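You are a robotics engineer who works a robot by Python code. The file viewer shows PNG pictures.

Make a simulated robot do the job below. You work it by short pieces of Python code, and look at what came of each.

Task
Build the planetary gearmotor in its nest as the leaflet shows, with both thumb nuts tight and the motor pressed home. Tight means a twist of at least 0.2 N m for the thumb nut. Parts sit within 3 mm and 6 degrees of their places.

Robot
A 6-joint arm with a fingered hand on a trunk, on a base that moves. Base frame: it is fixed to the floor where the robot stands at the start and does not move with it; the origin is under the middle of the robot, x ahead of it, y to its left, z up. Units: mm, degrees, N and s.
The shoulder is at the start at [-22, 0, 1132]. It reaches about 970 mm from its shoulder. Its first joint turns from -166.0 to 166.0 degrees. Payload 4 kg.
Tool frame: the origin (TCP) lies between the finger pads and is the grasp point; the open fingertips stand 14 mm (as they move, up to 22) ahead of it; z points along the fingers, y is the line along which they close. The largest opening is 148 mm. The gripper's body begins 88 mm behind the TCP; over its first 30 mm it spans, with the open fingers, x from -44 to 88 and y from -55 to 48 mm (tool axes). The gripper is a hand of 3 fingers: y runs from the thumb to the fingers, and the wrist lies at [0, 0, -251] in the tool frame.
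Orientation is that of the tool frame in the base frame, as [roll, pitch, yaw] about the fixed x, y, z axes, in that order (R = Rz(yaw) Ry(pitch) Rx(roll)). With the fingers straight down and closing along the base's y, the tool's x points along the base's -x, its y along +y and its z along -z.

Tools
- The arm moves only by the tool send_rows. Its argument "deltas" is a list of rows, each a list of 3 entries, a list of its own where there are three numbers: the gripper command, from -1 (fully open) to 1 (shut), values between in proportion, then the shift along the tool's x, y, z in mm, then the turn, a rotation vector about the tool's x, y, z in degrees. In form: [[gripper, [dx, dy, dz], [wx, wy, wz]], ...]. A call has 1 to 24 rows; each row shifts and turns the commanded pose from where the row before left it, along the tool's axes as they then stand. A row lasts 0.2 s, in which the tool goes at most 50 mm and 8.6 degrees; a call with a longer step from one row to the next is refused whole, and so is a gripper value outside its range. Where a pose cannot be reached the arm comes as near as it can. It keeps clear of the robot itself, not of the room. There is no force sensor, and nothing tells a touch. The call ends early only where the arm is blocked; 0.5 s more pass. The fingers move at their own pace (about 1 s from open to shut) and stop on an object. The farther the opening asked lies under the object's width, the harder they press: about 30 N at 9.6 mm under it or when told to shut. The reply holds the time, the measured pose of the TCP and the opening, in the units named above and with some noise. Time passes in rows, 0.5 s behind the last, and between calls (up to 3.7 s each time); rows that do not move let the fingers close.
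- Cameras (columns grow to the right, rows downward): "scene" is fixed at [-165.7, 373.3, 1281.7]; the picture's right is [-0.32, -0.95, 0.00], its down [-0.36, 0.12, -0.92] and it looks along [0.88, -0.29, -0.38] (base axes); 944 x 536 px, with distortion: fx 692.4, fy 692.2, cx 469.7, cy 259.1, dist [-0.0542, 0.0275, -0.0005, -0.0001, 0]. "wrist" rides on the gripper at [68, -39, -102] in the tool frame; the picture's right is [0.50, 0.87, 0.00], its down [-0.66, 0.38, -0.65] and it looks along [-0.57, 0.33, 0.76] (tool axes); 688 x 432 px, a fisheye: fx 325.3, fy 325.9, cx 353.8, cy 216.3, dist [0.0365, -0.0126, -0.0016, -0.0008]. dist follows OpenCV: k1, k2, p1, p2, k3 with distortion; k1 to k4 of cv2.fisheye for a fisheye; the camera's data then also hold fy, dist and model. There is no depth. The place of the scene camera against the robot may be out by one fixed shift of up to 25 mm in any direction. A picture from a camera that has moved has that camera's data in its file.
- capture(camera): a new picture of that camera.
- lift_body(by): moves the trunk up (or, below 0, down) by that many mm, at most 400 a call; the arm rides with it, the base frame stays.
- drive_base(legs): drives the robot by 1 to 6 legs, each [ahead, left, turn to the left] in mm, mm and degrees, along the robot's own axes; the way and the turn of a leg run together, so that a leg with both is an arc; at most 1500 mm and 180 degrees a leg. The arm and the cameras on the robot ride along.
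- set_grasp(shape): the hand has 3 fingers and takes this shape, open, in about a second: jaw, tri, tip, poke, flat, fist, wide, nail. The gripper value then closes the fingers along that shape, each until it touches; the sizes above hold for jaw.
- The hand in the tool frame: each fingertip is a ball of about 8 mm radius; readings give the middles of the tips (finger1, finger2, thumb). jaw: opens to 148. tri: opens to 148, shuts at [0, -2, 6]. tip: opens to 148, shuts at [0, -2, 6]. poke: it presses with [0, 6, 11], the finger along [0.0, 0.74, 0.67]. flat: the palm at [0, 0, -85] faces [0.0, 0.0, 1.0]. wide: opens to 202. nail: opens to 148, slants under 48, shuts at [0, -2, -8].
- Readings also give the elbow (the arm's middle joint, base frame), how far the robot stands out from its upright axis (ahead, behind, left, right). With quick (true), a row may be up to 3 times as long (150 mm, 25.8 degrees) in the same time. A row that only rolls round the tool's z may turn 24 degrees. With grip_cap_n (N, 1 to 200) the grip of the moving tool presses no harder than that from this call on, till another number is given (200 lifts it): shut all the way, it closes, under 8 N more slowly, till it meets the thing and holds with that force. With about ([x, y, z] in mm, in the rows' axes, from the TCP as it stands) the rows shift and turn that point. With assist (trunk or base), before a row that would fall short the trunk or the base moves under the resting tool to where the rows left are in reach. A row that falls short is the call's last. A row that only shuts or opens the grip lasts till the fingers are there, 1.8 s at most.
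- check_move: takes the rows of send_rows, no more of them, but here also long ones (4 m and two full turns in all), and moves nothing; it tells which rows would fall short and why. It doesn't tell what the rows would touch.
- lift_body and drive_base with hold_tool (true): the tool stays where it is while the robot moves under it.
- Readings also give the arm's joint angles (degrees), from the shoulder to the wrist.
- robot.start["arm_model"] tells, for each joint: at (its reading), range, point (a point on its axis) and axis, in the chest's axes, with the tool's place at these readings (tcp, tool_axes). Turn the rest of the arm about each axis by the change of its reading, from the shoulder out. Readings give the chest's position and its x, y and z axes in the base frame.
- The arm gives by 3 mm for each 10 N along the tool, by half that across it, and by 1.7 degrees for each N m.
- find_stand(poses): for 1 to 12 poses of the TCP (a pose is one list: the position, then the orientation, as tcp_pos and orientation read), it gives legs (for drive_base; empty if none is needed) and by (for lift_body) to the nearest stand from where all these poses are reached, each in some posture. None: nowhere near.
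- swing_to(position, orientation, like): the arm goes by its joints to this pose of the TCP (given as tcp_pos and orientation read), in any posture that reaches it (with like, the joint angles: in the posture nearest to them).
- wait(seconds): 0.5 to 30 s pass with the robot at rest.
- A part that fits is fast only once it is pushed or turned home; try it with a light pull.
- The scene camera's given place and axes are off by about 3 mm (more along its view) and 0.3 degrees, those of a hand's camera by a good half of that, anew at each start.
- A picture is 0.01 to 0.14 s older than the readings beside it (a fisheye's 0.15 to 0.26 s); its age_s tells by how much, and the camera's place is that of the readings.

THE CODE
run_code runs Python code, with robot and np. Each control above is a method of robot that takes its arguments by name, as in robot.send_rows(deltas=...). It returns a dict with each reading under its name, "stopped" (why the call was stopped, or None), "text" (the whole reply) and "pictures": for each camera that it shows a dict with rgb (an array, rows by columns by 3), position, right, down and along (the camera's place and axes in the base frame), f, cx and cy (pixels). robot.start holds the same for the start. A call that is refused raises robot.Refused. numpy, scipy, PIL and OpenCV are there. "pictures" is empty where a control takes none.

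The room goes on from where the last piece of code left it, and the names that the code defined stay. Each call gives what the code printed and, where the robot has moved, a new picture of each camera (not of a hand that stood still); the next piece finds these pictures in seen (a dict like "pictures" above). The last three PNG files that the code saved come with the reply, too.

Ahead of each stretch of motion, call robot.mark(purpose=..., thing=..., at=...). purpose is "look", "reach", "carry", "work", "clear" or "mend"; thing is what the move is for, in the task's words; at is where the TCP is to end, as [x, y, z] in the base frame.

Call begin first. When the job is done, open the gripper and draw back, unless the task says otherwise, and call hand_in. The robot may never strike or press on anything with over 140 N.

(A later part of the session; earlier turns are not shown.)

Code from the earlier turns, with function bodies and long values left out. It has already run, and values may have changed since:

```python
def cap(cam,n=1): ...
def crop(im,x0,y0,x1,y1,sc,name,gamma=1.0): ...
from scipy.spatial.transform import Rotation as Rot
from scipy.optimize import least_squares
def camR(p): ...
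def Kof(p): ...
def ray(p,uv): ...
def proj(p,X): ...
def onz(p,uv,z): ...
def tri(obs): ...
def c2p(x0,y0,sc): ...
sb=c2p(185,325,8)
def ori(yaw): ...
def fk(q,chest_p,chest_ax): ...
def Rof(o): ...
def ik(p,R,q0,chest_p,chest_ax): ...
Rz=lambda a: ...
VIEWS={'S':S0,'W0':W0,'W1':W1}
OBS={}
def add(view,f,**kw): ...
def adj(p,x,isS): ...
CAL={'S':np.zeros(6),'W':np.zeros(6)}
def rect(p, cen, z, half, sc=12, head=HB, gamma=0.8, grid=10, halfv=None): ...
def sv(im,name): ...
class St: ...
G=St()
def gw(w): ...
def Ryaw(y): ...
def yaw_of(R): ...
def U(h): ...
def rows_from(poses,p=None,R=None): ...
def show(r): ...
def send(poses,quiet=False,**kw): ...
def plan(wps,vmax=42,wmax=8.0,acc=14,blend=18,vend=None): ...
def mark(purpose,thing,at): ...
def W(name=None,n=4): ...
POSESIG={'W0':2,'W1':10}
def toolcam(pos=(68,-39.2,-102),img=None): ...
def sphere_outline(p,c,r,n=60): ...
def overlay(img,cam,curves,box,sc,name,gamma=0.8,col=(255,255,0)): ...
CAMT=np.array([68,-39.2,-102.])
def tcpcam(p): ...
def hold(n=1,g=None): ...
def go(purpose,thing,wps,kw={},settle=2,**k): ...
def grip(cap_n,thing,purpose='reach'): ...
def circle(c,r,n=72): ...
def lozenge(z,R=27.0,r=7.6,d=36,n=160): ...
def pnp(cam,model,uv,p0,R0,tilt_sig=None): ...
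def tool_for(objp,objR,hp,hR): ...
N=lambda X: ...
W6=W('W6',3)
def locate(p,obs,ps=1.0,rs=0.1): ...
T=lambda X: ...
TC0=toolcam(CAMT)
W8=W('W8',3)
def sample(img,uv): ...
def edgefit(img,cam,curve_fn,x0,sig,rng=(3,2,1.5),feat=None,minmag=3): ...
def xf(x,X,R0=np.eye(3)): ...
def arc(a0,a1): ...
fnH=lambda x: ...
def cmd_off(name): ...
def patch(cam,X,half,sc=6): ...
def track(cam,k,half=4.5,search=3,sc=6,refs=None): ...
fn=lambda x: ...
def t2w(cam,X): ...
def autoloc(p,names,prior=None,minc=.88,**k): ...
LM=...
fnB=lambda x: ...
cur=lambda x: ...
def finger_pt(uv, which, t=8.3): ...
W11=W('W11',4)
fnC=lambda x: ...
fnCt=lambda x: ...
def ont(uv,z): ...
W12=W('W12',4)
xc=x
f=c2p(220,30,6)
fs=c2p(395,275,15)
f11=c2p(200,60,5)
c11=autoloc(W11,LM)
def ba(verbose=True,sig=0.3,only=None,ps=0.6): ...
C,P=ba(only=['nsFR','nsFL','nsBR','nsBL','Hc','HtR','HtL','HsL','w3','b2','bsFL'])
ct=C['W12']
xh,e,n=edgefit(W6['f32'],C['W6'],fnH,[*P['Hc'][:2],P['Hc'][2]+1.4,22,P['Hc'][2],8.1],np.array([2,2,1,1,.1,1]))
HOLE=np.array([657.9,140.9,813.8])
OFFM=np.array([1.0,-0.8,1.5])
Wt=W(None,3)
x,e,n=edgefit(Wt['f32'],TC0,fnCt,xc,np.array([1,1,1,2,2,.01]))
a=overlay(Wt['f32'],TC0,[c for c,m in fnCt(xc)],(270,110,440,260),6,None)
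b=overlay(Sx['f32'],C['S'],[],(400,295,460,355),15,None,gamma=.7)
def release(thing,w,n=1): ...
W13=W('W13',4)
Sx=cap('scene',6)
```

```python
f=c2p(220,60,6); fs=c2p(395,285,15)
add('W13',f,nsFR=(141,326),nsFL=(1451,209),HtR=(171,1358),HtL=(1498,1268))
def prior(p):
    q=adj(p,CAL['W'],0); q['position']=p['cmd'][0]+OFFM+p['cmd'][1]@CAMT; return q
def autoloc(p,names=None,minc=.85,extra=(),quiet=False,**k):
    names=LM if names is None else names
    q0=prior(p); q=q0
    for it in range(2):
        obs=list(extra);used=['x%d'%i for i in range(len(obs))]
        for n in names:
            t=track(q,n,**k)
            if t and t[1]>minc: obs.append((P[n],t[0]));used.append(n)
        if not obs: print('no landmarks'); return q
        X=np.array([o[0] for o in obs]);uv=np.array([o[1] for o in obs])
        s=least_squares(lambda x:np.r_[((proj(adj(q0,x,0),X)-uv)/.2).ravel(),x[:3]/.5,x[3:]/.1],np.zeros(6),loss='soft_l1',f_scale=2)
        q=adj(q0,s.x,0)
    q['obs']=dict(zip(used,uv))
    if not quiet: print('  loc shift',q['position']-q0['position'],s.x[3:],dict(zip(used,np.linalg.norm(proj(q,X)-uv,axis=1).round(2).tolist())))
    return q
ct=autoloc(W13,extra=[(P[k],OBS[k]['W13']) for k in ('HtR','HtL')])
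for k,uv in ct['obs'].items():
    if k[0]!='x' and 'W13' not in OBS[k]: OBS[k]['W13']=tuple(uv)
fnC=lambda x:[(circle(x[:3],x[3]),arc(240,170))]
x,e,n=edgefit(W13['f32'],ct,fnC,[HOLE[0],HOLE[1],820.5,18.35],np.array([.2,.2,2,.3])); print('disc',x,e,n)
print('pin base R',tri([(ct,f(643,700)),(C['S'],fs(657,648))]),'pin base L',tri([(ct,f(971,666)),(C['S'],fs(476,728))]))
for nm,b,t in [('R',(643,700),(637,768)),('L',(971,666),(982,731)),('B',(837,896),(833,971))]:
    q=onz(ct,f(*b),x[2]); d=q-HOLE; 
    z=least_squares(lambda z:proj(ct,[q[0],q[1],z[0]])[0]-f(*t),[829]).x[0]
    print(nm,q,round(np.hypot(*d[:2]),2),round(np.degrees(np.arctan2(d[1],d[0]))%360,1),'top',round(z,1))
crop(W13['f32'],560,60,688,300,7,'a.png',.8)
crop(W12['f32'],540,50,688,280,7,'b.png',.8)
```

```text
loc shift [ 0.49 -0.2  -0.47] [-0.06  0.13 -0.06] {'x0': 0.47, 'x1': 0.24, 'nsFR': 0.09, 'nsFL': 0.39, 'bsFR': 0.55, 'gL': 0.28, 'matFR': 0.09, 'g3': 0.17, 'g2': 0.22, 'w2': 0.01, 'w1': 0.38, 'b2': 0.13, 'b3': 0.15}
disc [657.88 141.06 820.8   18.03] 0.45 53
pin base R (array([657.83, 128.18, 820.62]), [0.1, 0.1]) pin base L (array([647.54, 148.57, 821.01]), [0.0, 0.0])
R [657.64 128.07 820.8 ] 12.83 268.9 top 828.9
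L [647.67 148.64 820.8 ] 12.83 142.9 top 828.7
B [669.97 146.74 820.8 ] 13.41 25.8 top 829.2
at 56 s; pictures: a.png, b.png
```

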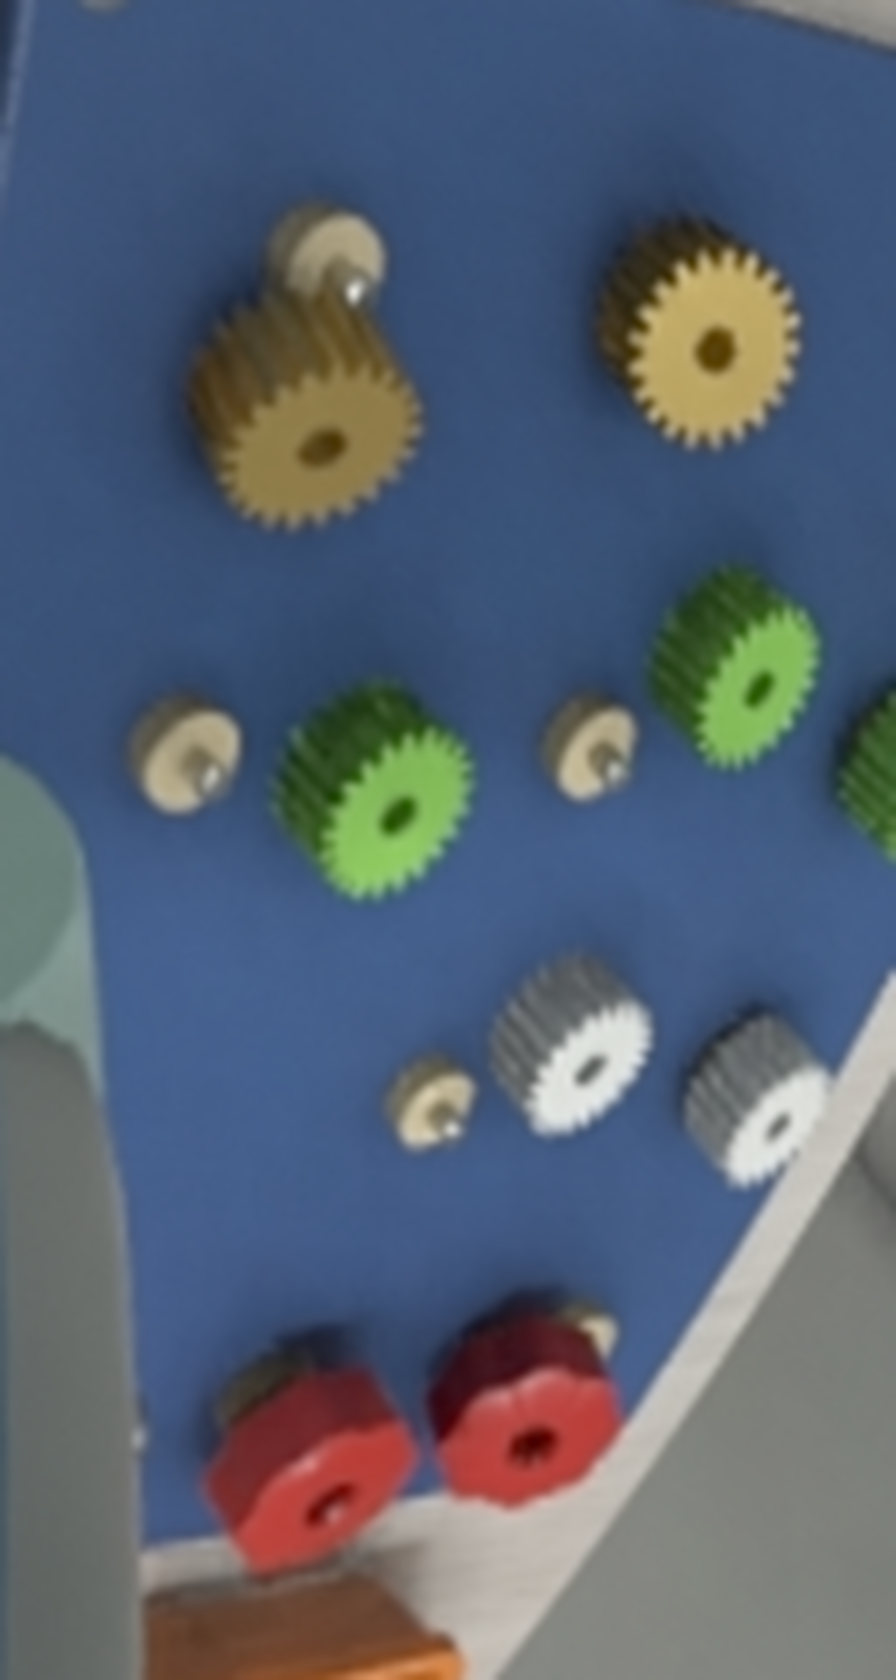

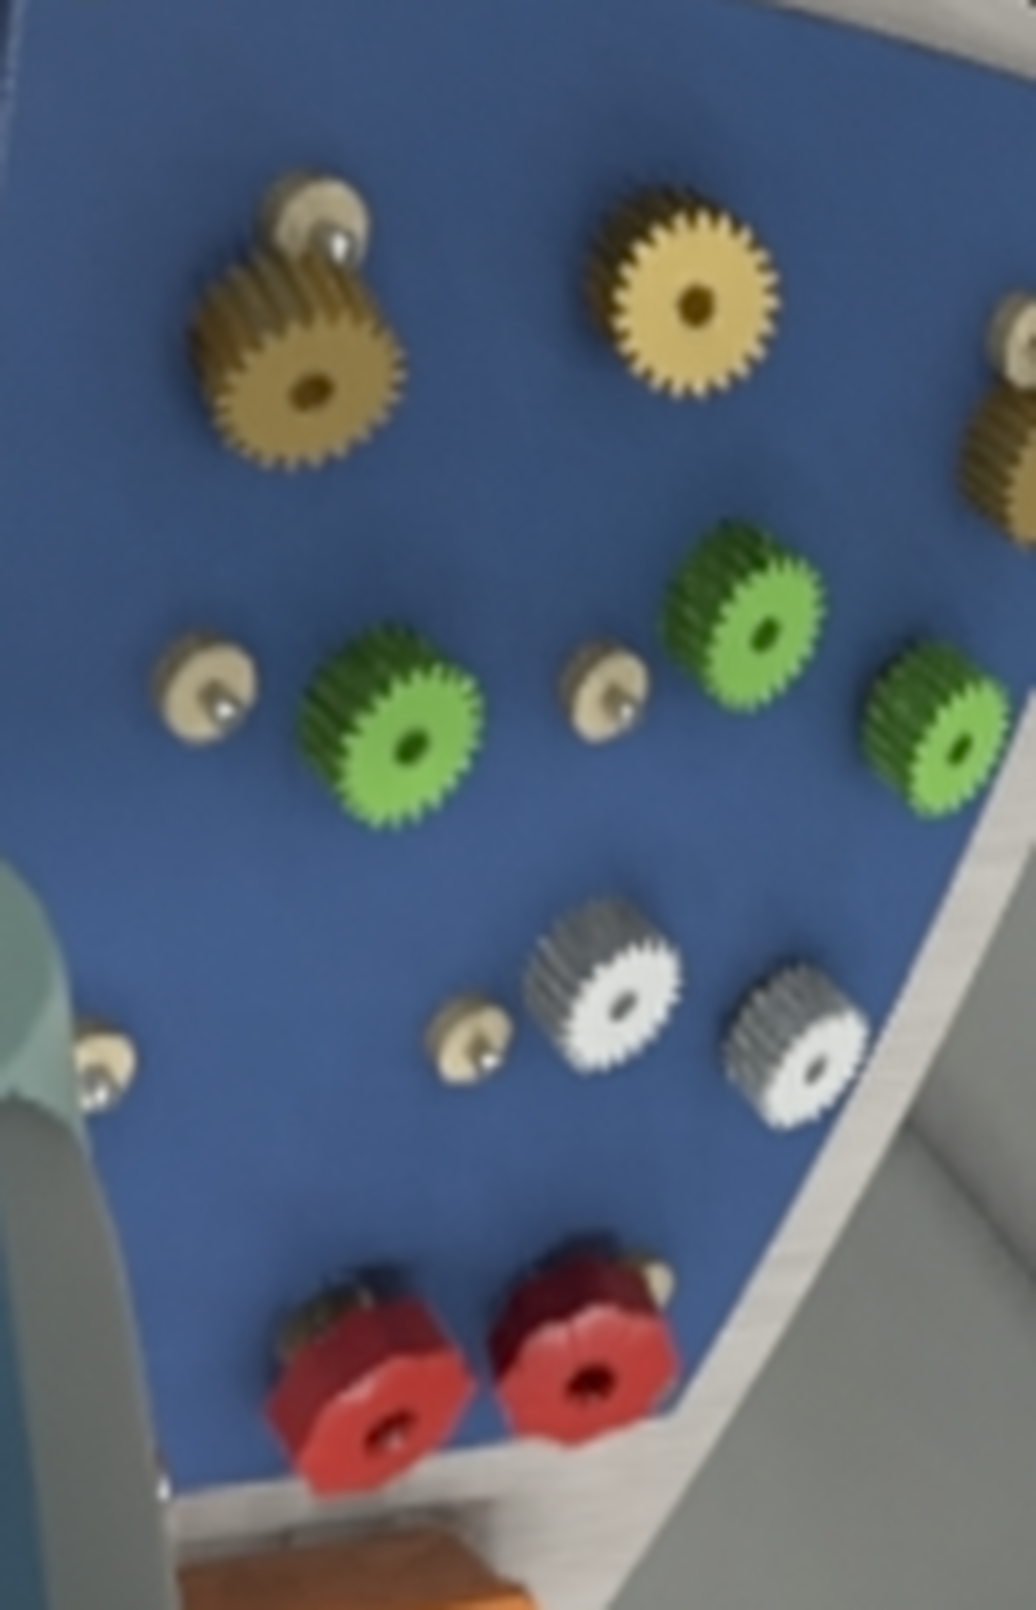

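```python
C,P=ba(only=['b1','b2','b3','g1','g2','g3','w1','w2','w3','n1','n2','matFR','matFL','Hc'])
f13=c2p(560,60,7);f12=c2p(540,50,7);f8=c2p(400,0,5);f7b=c2p(450,0,7);f7=c2p(200,20,5);f6=c2p(200,10,4)
c8=autoloc(W8)
PEG={}
for k,obs in {'pb3':[(C['W13'],f13(354,288)),(C['W12'],f12(338,243)),(C['S'],sb(1387,535))],
 'pg3':[(C['W13'],f13(208,775)),(C['W12'],f12(225,707)),(C['S'],sb(1228,418)),(C['W6'],f6(910,1203))],
 'pg2':[(C['W13'],f13(613,768)),(C['W7'],f7b(612,347)),(c8,f8(921,386)),(C['S'],sb(933,545))],
 'pw2':[(C['W13'],f13(451,1127)),(C['W7'],f7b(246,794)),(c8,f8(580,774))],
 'pw3':[(C['W7'],f7(1020,188)),(c8,f8(86,432)),(C['S'],sb(1080,310))],
 'pb1':[(C['W7'],f7b(1293,384)),(c8,f8(1427,416)),(C['S'],sb(760,818))],
 'pb2':[(c8,f8(1215,20)),(C['S'],sb(1088,672))]}.items():
    PEG[k],e=tri(obs); g=P[k[1:]]; d=PEG[k]-g; print(k,PEG[k],e,'dist',round(np.hypot(*d[:2]),1),'dir',round(np.degrees(np.arctan2(d[1],d[0]))%360))
def gearcurve(x,R=8.5): return xf(x,circle((0,0,0),R))
for k,az in [('b3',0),('b2',-90)]:
    def res(x):
        return None
    print(k)
A=[rect(C[v],(585,330),794.6,85,5,halfv=95,grid=10) for v in ('W13','W7')]
sv(np.hstack(A),'a.png')
```

```text
S [17.49 -0.34 -1.55 -0.13 -0.07  0.03] W [ 0.14  0.14  0.12 -0.13  0.08 -0.12] cost 96.92713842309136
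W0 [ 0.81  0.52 -1.13] [-0.03 -0.    0.03] tcp-cmd 
W1 [-3.64  0.64  1.08] [-0.11 -0.34  0.01] tcp-cmd 
W2 [ 0.39 -0.45  0.22] [ 0.02 -0.08  0.05] tcp-cmd [ 1.54 -0.12  1.52]
W3 [ 0.54  0.09 -0.63] [-0.   -0.02 -0.  ] tcp-cmd [ 0.69 -0.55  1.87]
W5 [-1.28 -0.54  0.74] [0.02 0.   0.06] tcp-cmd [ 1.21 -1.61  1.66]
W6 [-0.3   0.96 -0.4 ] [-0.09 -0.02 -0.01] tcp-cmd [ 0.95 -0.95  1.62]
W7 [ 0.6  -0.07 -0.15] [-0.03  0.03  0.01] tcp-cmd [ 1.04 -1.25  1.35]
W10 [ 0.07 -0.24  1.51] [ 0.06  0.05 -0.01] tcp-cmd [ 0.84 -1.51  1.74]
W11 [ 0.87 -0.55 -0.27] [-0.04 -0.13 -0.02] tcp-cmd [ 1.44 -1.43  1.53]
W12 [-0.71  0.46 -0.08] [ 0.05  0.07 -0.05] tcp-cmd [ 1.86 -1.52  1.09]
W13 [-0.65  0.04 -0.43] [-0.01  0.09 -0.06] tcp-cmd [ 1.72 -1.24  1.14]
w3 [675.52 294.5  794.89] {'S': 0.1, 'W0': 0.2, 'W1': 0.1, 'W2': 0.2, 'W7': 0.1, 'W11': 0.1}
n2 [681.37 365.49 804.55] {'S': 0.1, 'W1': 0.1, 'W2': 0.1}
matFR [567.63 225.47 785.82] {'W2': 0.1, 'S': 0.5, 'W0': 0.4, 'W5': 0.1, 'W6': 0.2, 'W12': 0.1, 'W13': 0.0}
g3 [611.29 299.2  794.72] {'W2': 0.2, 'S': 0.1, 'W0': 0.3, 'W5': 0.2, 'W6': 0.3, 'W7': 0.2, 'W10': 0.1, 'W12': 0.2, 'W13': 0.2}
b3 [588.31 259.18 797.39] {'W2': 0.1, 'S': 0.4, 'W3': 0.7, 'W5': 0.1, 'W6': 0.2, 'W10': 0.3, 'W12': 0.2, 'W13': 0.1}
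b2 [558.81 296.48 796.83] {'W2': 0.1, 'S': 0.3, 'W5': 0.2, 'W6': 0.3, 'W12': 0.2, 'W13': 0.1}
g2 [579.25 336.78 794.83] {'W2': 0.3, 'S': 0.1, 'W5': 0.2, 'W6': 0.1, 'W7': 0.1, 'W10': 0.2, 'W12': 0.2, 'W13': 0.2}
g1 [572.96 377.03 798.91] {'W2': 0.3, 'S': 0.1, 'W5': 0.1, 'W6': 0.7, 'W7': 0.0, 'W10': 0.2, 'W12': 0.2}
b1 [541.18 367.9  795.2 ] {'W2': 0.3, 'S': 0.1, 'W7': 0.1}
w2 [622.81 357.29 794.92] {'W2': 0.1, 'S': 0.1, 'W6': 0.5, 'W7': 0.1, 'W10': 0.1, 'W12': 0.1, 'W13': 0.1}
n1 [666.27 399.97 802.3 ] {'W2': 0.2, 'S': 0.2}
w1 [614.96 395.79 799.09] {'S': 0.1, 'W5': 0.6, 'W6': 0.6, 'W7': 0.2, 'W10': 0.2, 'W12': 0.3, 'W11': 0.3, 'W13': 0.3}
Hc [657.93 140.52 813.87] {'W6': 0.0, 'S': 0.1}
matFL [501.2  372.95 786.2 ] {'W7': 0.0, 'S': 0.0}
  loc shift [-0.83 -0.39 -0.36] [ 0.05 -0.    0.07] {'bsFL': 0.13, 'g3': 0.27, 'g2': 0.14, 'w2': 0.16, 'w3': 0.08, 'g1': 0.17, 'w1': 0.21, 'b1': 0.21}
pb3 [576.   257.49 792.9 ] [0.12, 0.29, 0.36] dist 12.4 dir 188
pg3 [617.93 276.42 792.96] [0.47, 0.25, 0.43, 0.34] dist 23.7 dir 286
pg2 [595.53 326.54 792.9 ] [0.4, 0.23, 0.11, 0.22] dist 19.2 dir 328
pw2 [637.23 345.5  792.76] [0.34, 0.35, 0.03] dist 18.6 dir 321
pw3 [660.03 295.33 793.28] [0.12, 0.06, 0.07] dist 15.5 dir 177
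pb1 [531.22 357.87 792.67] [0.1, 0.27, 0.26] dist 14.1 dir 225
pb2 [553.59 307.99 792.99] [0.45, 0.45] dist 12.6 dir 114
b3
b2
at 56 s; pictures: a.png
```

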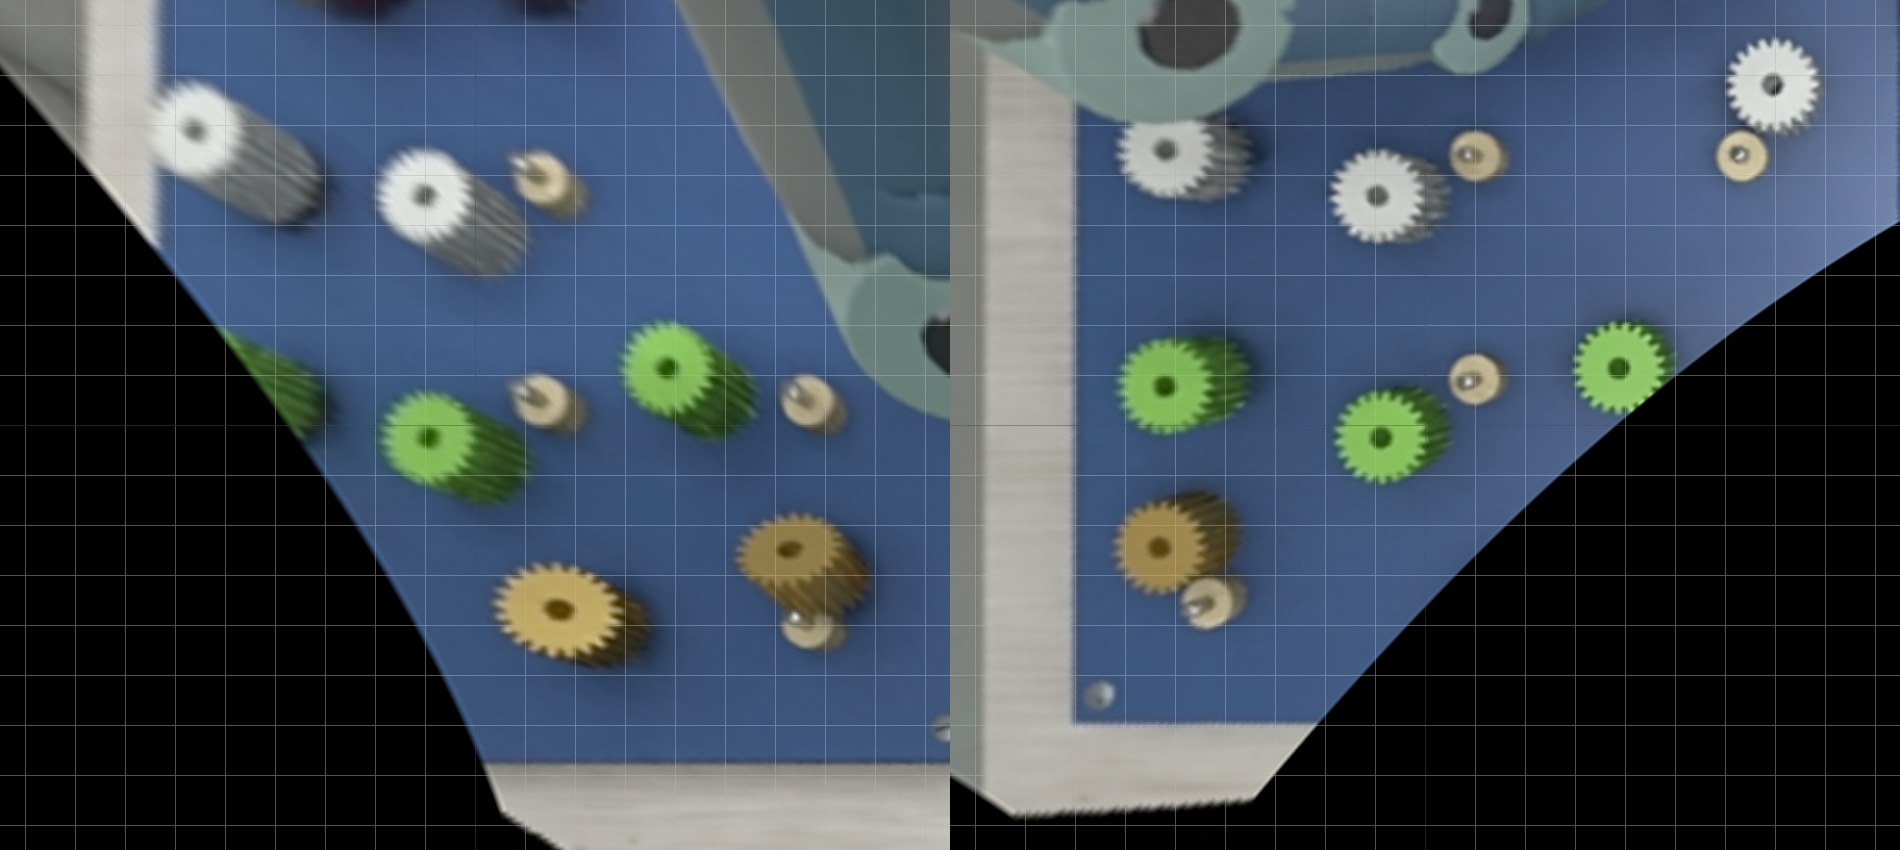

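```python
TAB={'F':np.array([[5.7,22.4,-6.2,37.9,-36.8],[15.3,31.7,-7.3,46.5,-37.5],[25.7,41.5,-7.8,53.5,-39.4],[48.5,60.7,-11.2,64.6,-44.7],[82,78.5,-14.6,67,-46.3]]),
     'T':np.array([[6,16,-12,39,-36],[15.3,25.3,-12.4,47.8,-37.4],[26,36.9,-13,56.6,-40],[49,54.4,-14.5,67.1,-45.2],[82,79,-15,66.5,-46]])}
def fingers(p,R,rho):
    rho=np.broadcast_to(rho,3); out=[]
    for a,k,r_ in zip((30,150,-90),'FFT',rho):
        t=TAB[k]; v=[np.interp(r_,t[:,0],t[:,j]) for j in range(1,5)]; e=U(a); Z=np.array([0,0,1.])
        pts=[e*(r_+2.2)+Z*(6.6 if k=='F' else 6.1),e*v[0]+Z*v[1],e*v[2]+Z*v[3],e*31+Z*-88]
        pts=[p+R@q for q in pts]
        out+=[(pts[0],pts[1],9.7),(pts[1],pts[2],9.0),(pts[2],pts[3],9.5)]
    return out
def cyl(c,r,z0,z1,R=np.eye(3),n=36):
    L=[circle((0,0,z),r,n) for z in np.linspace(z0,z1,max(2,int(abs(z1-z0)/2)+1))]+[circle((0,0,z1),rr,n) for rr in np.arange(0,r,1.5)]
    return np.vstack(L)@R.T+np.array(c,float)
def clearance(p,R,rho,obs):
    best={}
    for k,X in obs.items():
        if np.linalg.norm(X.mean(0)-p)>160: continue
        m=1e9
        for a,b,r_ in fingers(p,R,rho):
            d=b-a;t=np.clip((X-a)@d/(d@d),0,1); m=min(m,np.linalg.norm(X-a-t[:,None]*d,axis=1).min()-r_)
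        best[k]=m
    k=min(best,key=best.get); return round(best[k],1),k
def tiltR(az,t): return Rot.from_rotvec(np.radians(t)*U(az+90)).as_matrix()
MAT=785.65
OB={}
for k in ['b1','g1','g2','g3','w1','w2','w3']: OB[k]=cyl(P[k],9.2,-9.1,0)
OB['b3']=cyl(P['b3'],9.2,-9.1,0,tiltR(8,20));OB['b2']=cyl(P['b2'],9.2,-9.1,0,tiltR(294,18))
for k,v in PEG.items(): OB[k]=np.vstack([cyl([v[0],v[1],MAT],5,0,4.1),cyl([v[0],v[1],MAT],1.8,4,7.6)])
OB['n1']=cyl(P['n1'],14.5,-11,0,tiltR(300,18));OB['n2']=cyl(P['n2'],14.5,-11,0)
OB['studL']=cyl([*P['HtL'][:2],0],3,815,871.7,n=12);OB['studR']=cyl([*P['HtR'][:2],0],3,815,871.7,n=12)
def others(*ex): return {k:v for k,v in OB.items() if k not in ex}
zg=MAT+16.5
for k,lean in [('b3',8),('b2',294)]:
    c=P[k].copy();c[2]=zg; c2=c+2*U(lean)
    print(k)
    for y in range(120,240,10):
        print('  ',y,[(round((y-a)%360)) for a in (30,150,-90)],'start',clearance(c,Ryaw(y),22,others(k)),clearance(c,Ryaw(y),22,{k:OB[k]}),'end',clearance(c+8*U(lean),Ryaw(y),22,others(k)),'shut',clearance(c2,Ryaw(y),16.8,others(k)))
```

```text
b3
   120 [90, 330, 210] start (np.float64(0.9), 'pb3') (np.float64(3.6), 'b3') end (np.float64(-2.0), 'pb3') shut (np.float64(-3.0), 'pb3')
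   130 [100, 340, 220] start (np.float64(2.3), 'pb3') (np.float64(3.9), 'b3') end (np.float64(0.4), 'pb3') shut (np.float64(-1.5), 'pb3')
   140 [110, 350, 230] start (np.float64(4.0), 'pb3') (np.float64(4.2), 'b3') end (np.float64(3.3), 'pb3') shut (np.float64(0.3), 'pb3')
   150 [120, 0, 240] start (np.float64(2.2), 'b2') (np.float64(4.5), 'b3') end (np.float64(3.0), 'pg3') shut (np.float64(2.3), 'pb3')
   160 [130, 10, 250] start (np.float64(1.2), 'pg3') (np.float64(4.6), 'b3') end (np.float64(-0.5), 'pg3') shut (np.float64(2.9), 'pg3')
   170 [140, 20, 260] start (np.float64(-1.1), 'pg3') (np.float64(4.3), 'b3') end (np.float64(-3.2), 'pg3') shut (np.float64(1.1), 'pg3')
   180 [150, 30, 270] start (np.float64(-2.2), 'pg3') (np.float64(4.0), 'b3') end (np.float64(-6.5), 'pg3') shut (np.float64(-0.9), 'pb3')
   190 [160, 40, 280] start (np.float64(-1.2), 'pg3') (np.float64(3.6), 'b3') end (np.float64(-7.0), 'pg3') shut (np.float64(-2.5), 'pb3')
   200 [170, 50, 290] start (np.float64(0.1), 'pb3') (np.float64(3.4), 'b3') end (np.float64(-4.4), 'pg3') shut (np.float64(-4.1), 'pb3')
   210 [180, 60, 300] start (np.float64(-0.6), 'pb3') (np.float64(3.3), 'b3') end (np.float64(-5.9), 'pb3') shut (np.float64(-5.7), 'pb3')
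   220 [190, 70, 310] start (np.float64(-0.8), 'pb3') (np.float64(3.2), 'b3') end (np.float64(-6.6), 'pb3') shut (np.float64(-6.1), 'pb3')
   230 [200, 80, 320] start (np.float64(-0.3), 'pb3') (np.float64(3.3), 'b3') end (np.float64(-4.9), 'pb3') shut (np.float64(-5.1), 'pb3')
b2
   120 [90, 330, 210] start (np.float64(0.8), 'pb2') (np.float64(4.0), 'b2') end (np.float64(-2.6), 'b3') shut (np.float64(-3.0), 'pb2')
   130 [100, 340, 220] start (np.float64(-0.3), 'pb2') (np.float64(3.8), 'b2') end (np.float64(-4.4), 'pb2') shut (np.float64(-4.9), 'pb2')
   140 [110, 350, 230] start (np.float64(-0.9), 'pb2') (np.float64(3.7), 'b2') end (np.float64(-6.6), 'pb2') shut (np.float64(-6.1), 'pb2')
   150 [120, 0, 240] start (np.float64(-0.8), 'pb2') (np.float64(3.7), 'b2') end (np.float64(-6.4), 'pb2') shut (np.float64(-6.0), 'pb2')
   160 [130, 10, 250] start (np.float64(-0.2), 'pb2') (np.float64(3.9), 'b2') end (np.float64(-3.9), 'pb2') shut (np.float64(-4.6), 'pb2')
   170 [140, 20, 260] start (np.float64(1.0), 'pb2') (np.float64(4.0), 'b2') end (np.float64(-1.6), 'pb2') shut (np.float64(-2.9), 'pb2')
   180 [150, 30, 270] start (np.float64(2.5), 'pb2') (np.float64(4.2), 'b2') end (np.float64(1.2), 'pb2') shut (np.float64(-1.3), 'pb2')
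   190 [160, 40, 280] start (np.float64(4.0), 'g2') (np.float64(4.5), 'b2') end (np.float64(0.1), 'pb3') shut (np.float64(0.7), 'pb2')
   200 [170, 50, 290] start (np.float64(0.9), 'g2') (np.float64(4.8), 'b2') end (np.float64(-1.3), 'pb3') shut (np.float64(2.9), 'pb2')
   210 [180, 60, 300] start (np.float64(-0.7), 'g2') (np.float64(4.7), 'b2') end (np.float64(-3.6), 'b3') shut (np.float64(2.6), 'pb2')
   220 [190, 70, 310] start (np.float64(-0.3), 'g2') (np.float64(4.4), 'b2') end (np.float64(-4.9), 'b3') shut (np.float64(0.4), 'pb2')
   230 [200, 80, 320] start (np.float64(1.9), 'g2') (np.float64(4.2), 'b2') end (np.float64(-3.9), 'b3') shut (np.float64(-1.5), 'pb2')
at 56 s; pictures: none, as the robot has not moved
```

```python
OFFM=np.array([1.3,-1.2,1.45]); HOLE=np.array([658.0,140.65,813.87])
def cmdp(tcp): return np.array(tcp,float)-OFFM
def tcp_now(): return G.p+OFFM
c=P['b3']-1.2*U(8)
ps=plan([dict(p=cmdp([*tcp_now()[:2],896]),v=35,b=10),dict(p=cmdp([620,205,890]),w=29,yaw=157,b=30),dict(p=cmdp([c[0],c[1],826]),yaw=148)])
mark('reach','brown planet',ps[-1][0]); r=send(ps+[ps[-1]]*2)
W14=W('W14',4);ct=autoloc(W14)
print('tcp',t2w(ct,[0,0,0]))
overlay(W14['f32'],ct,[circle(P['b3'],2.2,20)],(240,60,470,280),7,'a.png')
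```

```text
t 58.6 tcp [585.2 258.5 825. ] cmd [585.82 260.22 824.55] err [-0.62 -1.72  0.45] rot err [-0.14 -0.03  0.5 ] yaw 148.0 w 29.1 stopped None
   tips [[18.6, 10.9, 6.2], [-19.3, 11.0, 5.2], [-0.1, -22.6, 6.4]] q [-22.5, 38.6, 0.0, 108.6, -6.7, 26.4, -5.5]
  loc shift [ 0.32 -0.3  -0.39] [ 0.07 -0.14 -0.07] {'g2': 1.08, 'w3': 0.19, 'g1': 0.36, 'w1': 0.71, 'b1': 0.73, 'b3': 0.52}
tcp [587.76 258.97 825.84]
at 59 s; pictures: scene, wrist, a.png
```

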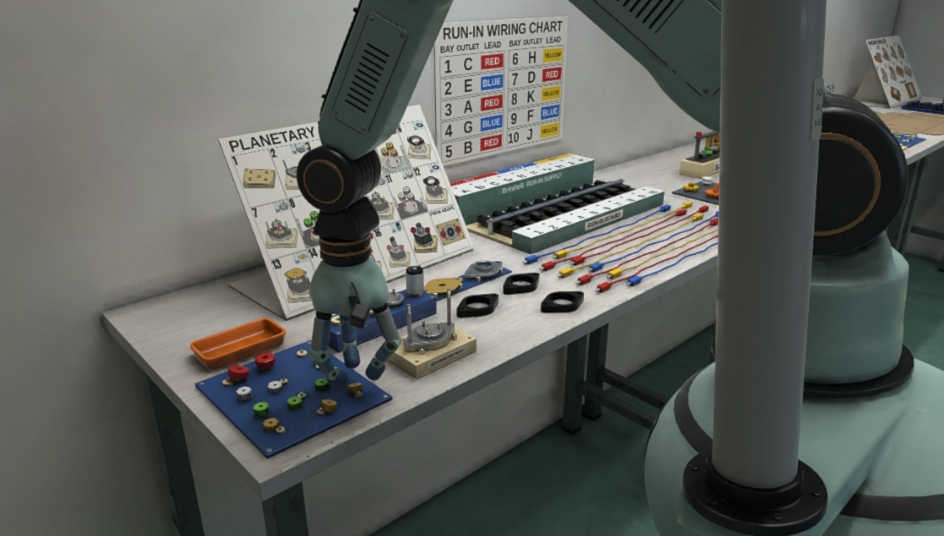

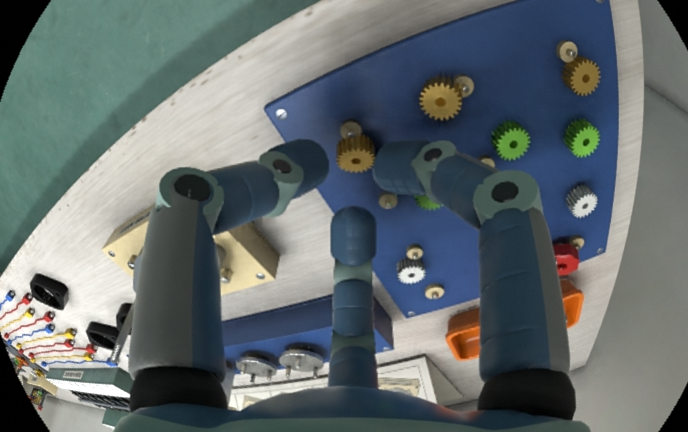

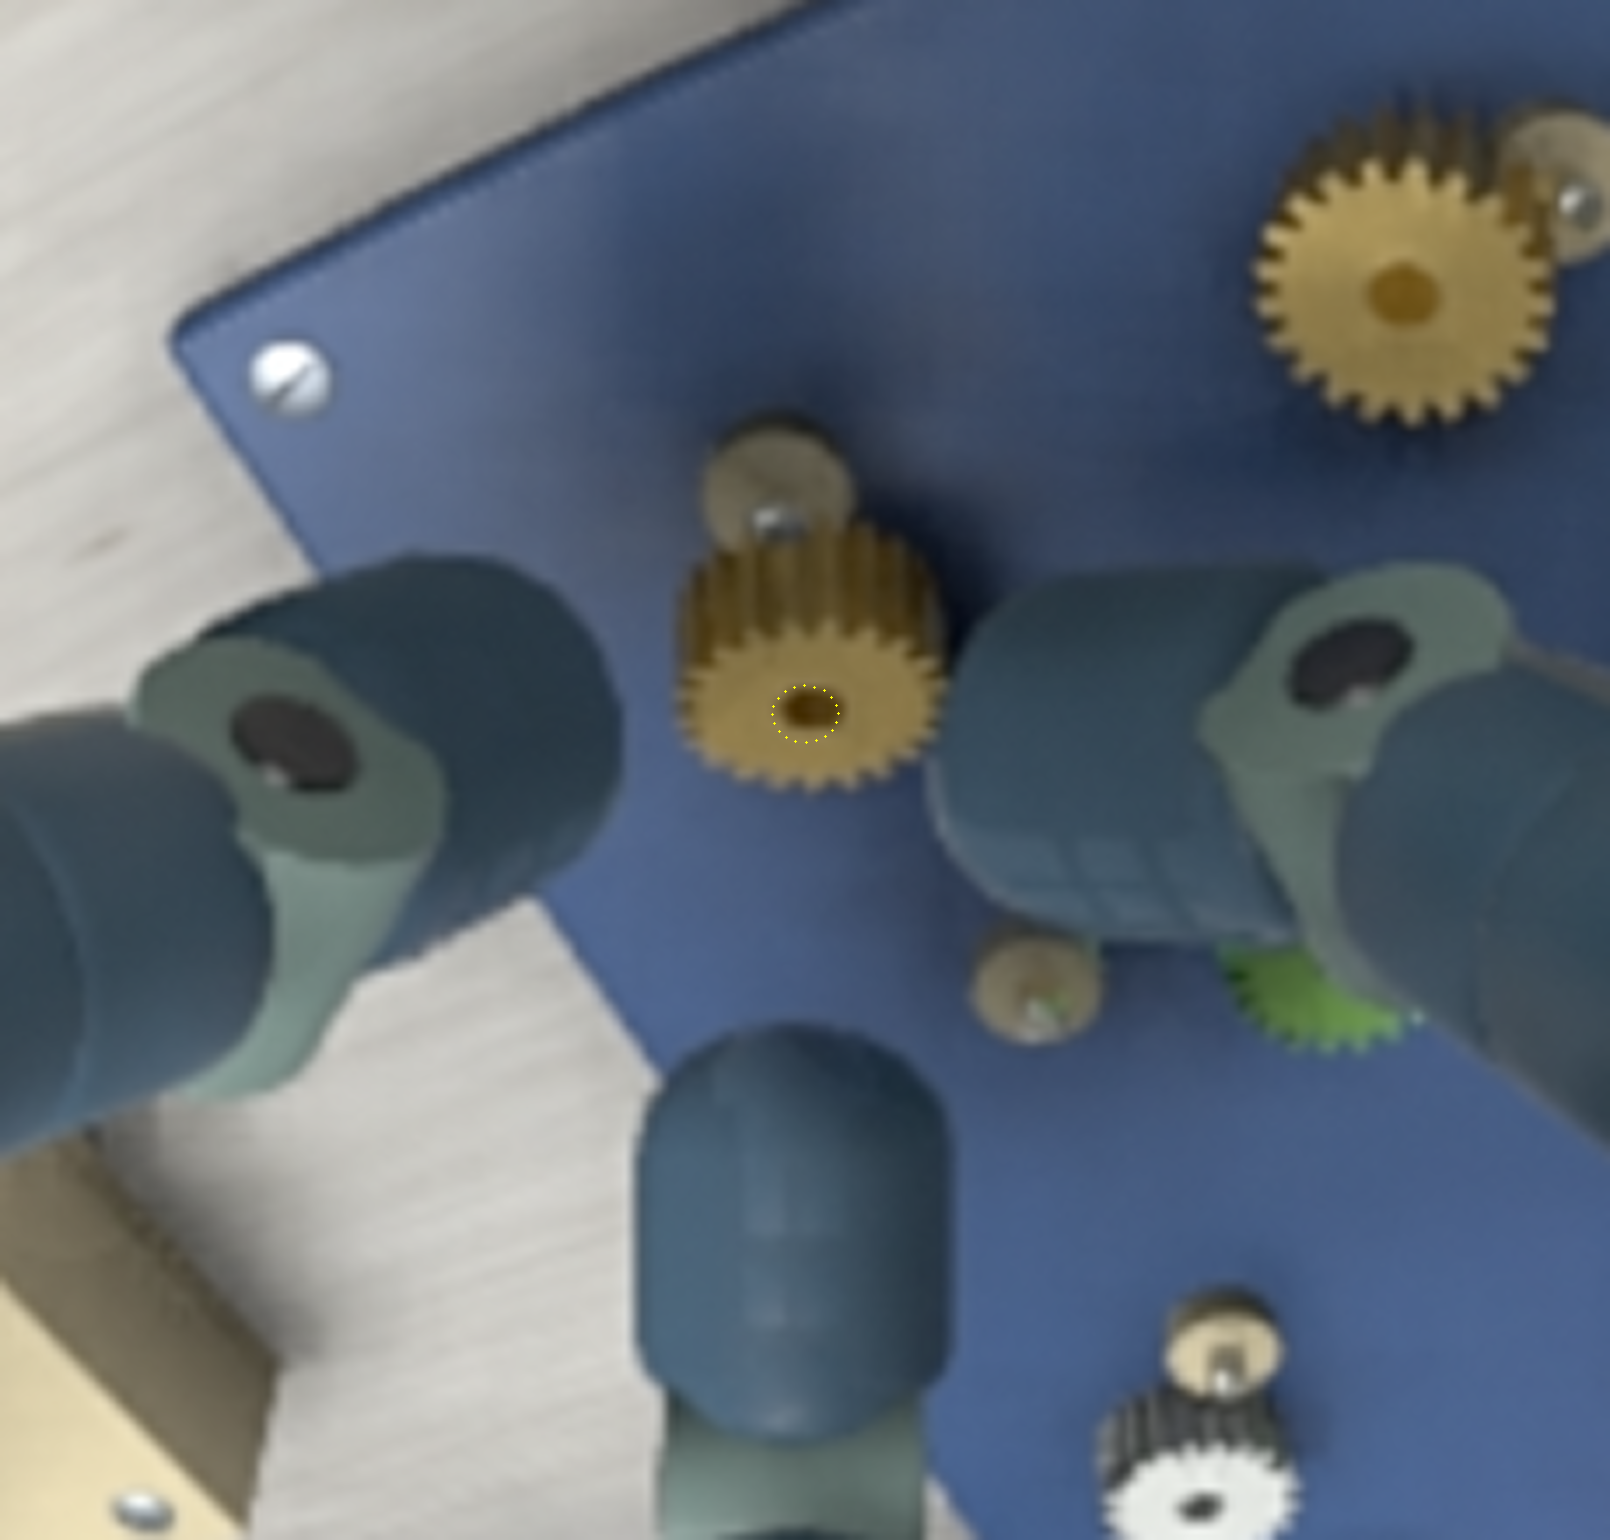

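```python
r=robot.wait(seconds=0.5);G.last=r;show(r)
Wt=W('W14',4);ct=autoloc(Wt)
a=overlay(W14['f32'],TC0,[sphere_outline(TC0,np.array(t),8) for t in G.log[-1][3]['fingertips']],(270,110,440,270),5,None)
b=overlay(Wt['f32'],TC0,[sphere_outline(TC0,np.array(t),8) for t in r['fingertips']],(270,110,440,270),5,None)
sv(np.hstack([a,b]),'a.png'); W14=Wt
crop(W14['f32'],390,0,640,330,5,'b.png',.8)
print([round((1-p[2])*74,1) for p in ps])
```

```text
t 59.1 tcp [585.2 258.5 825. ] cmd [585.82 260.22 824.55] err [-0.62 -1.72  0.45] rot err [-0.19 -0.12 -0.  ] yaw 148.0 w 29.2 stopped None
   tips [[19.3, 11.1, 5.2], [-19.3, 11.0, 5.2], [0.3, -23.2, 5.3]] q [-22.5, 38.6, 0.0, 108.6, -6.7, 26.4, -5.0]
  loc shift [ 0.36 -0.06 -0.15] [ 0.02 -0.07 -0.02] {'g2': 1.03, 'w3': 0.27, 'g1': 0.41, 'w1': 0.57, 'b1': 0.84, 'b3': 0.54}
[np.float64(52.0), np.float64(52.0), np.float64(48.5), np.float64(36.1), np.float64(29.0), np.float64(29.0), np.float64(29.0), 29.0]
at 59 s; pictures: scene, wrist, a.png, b.png
```

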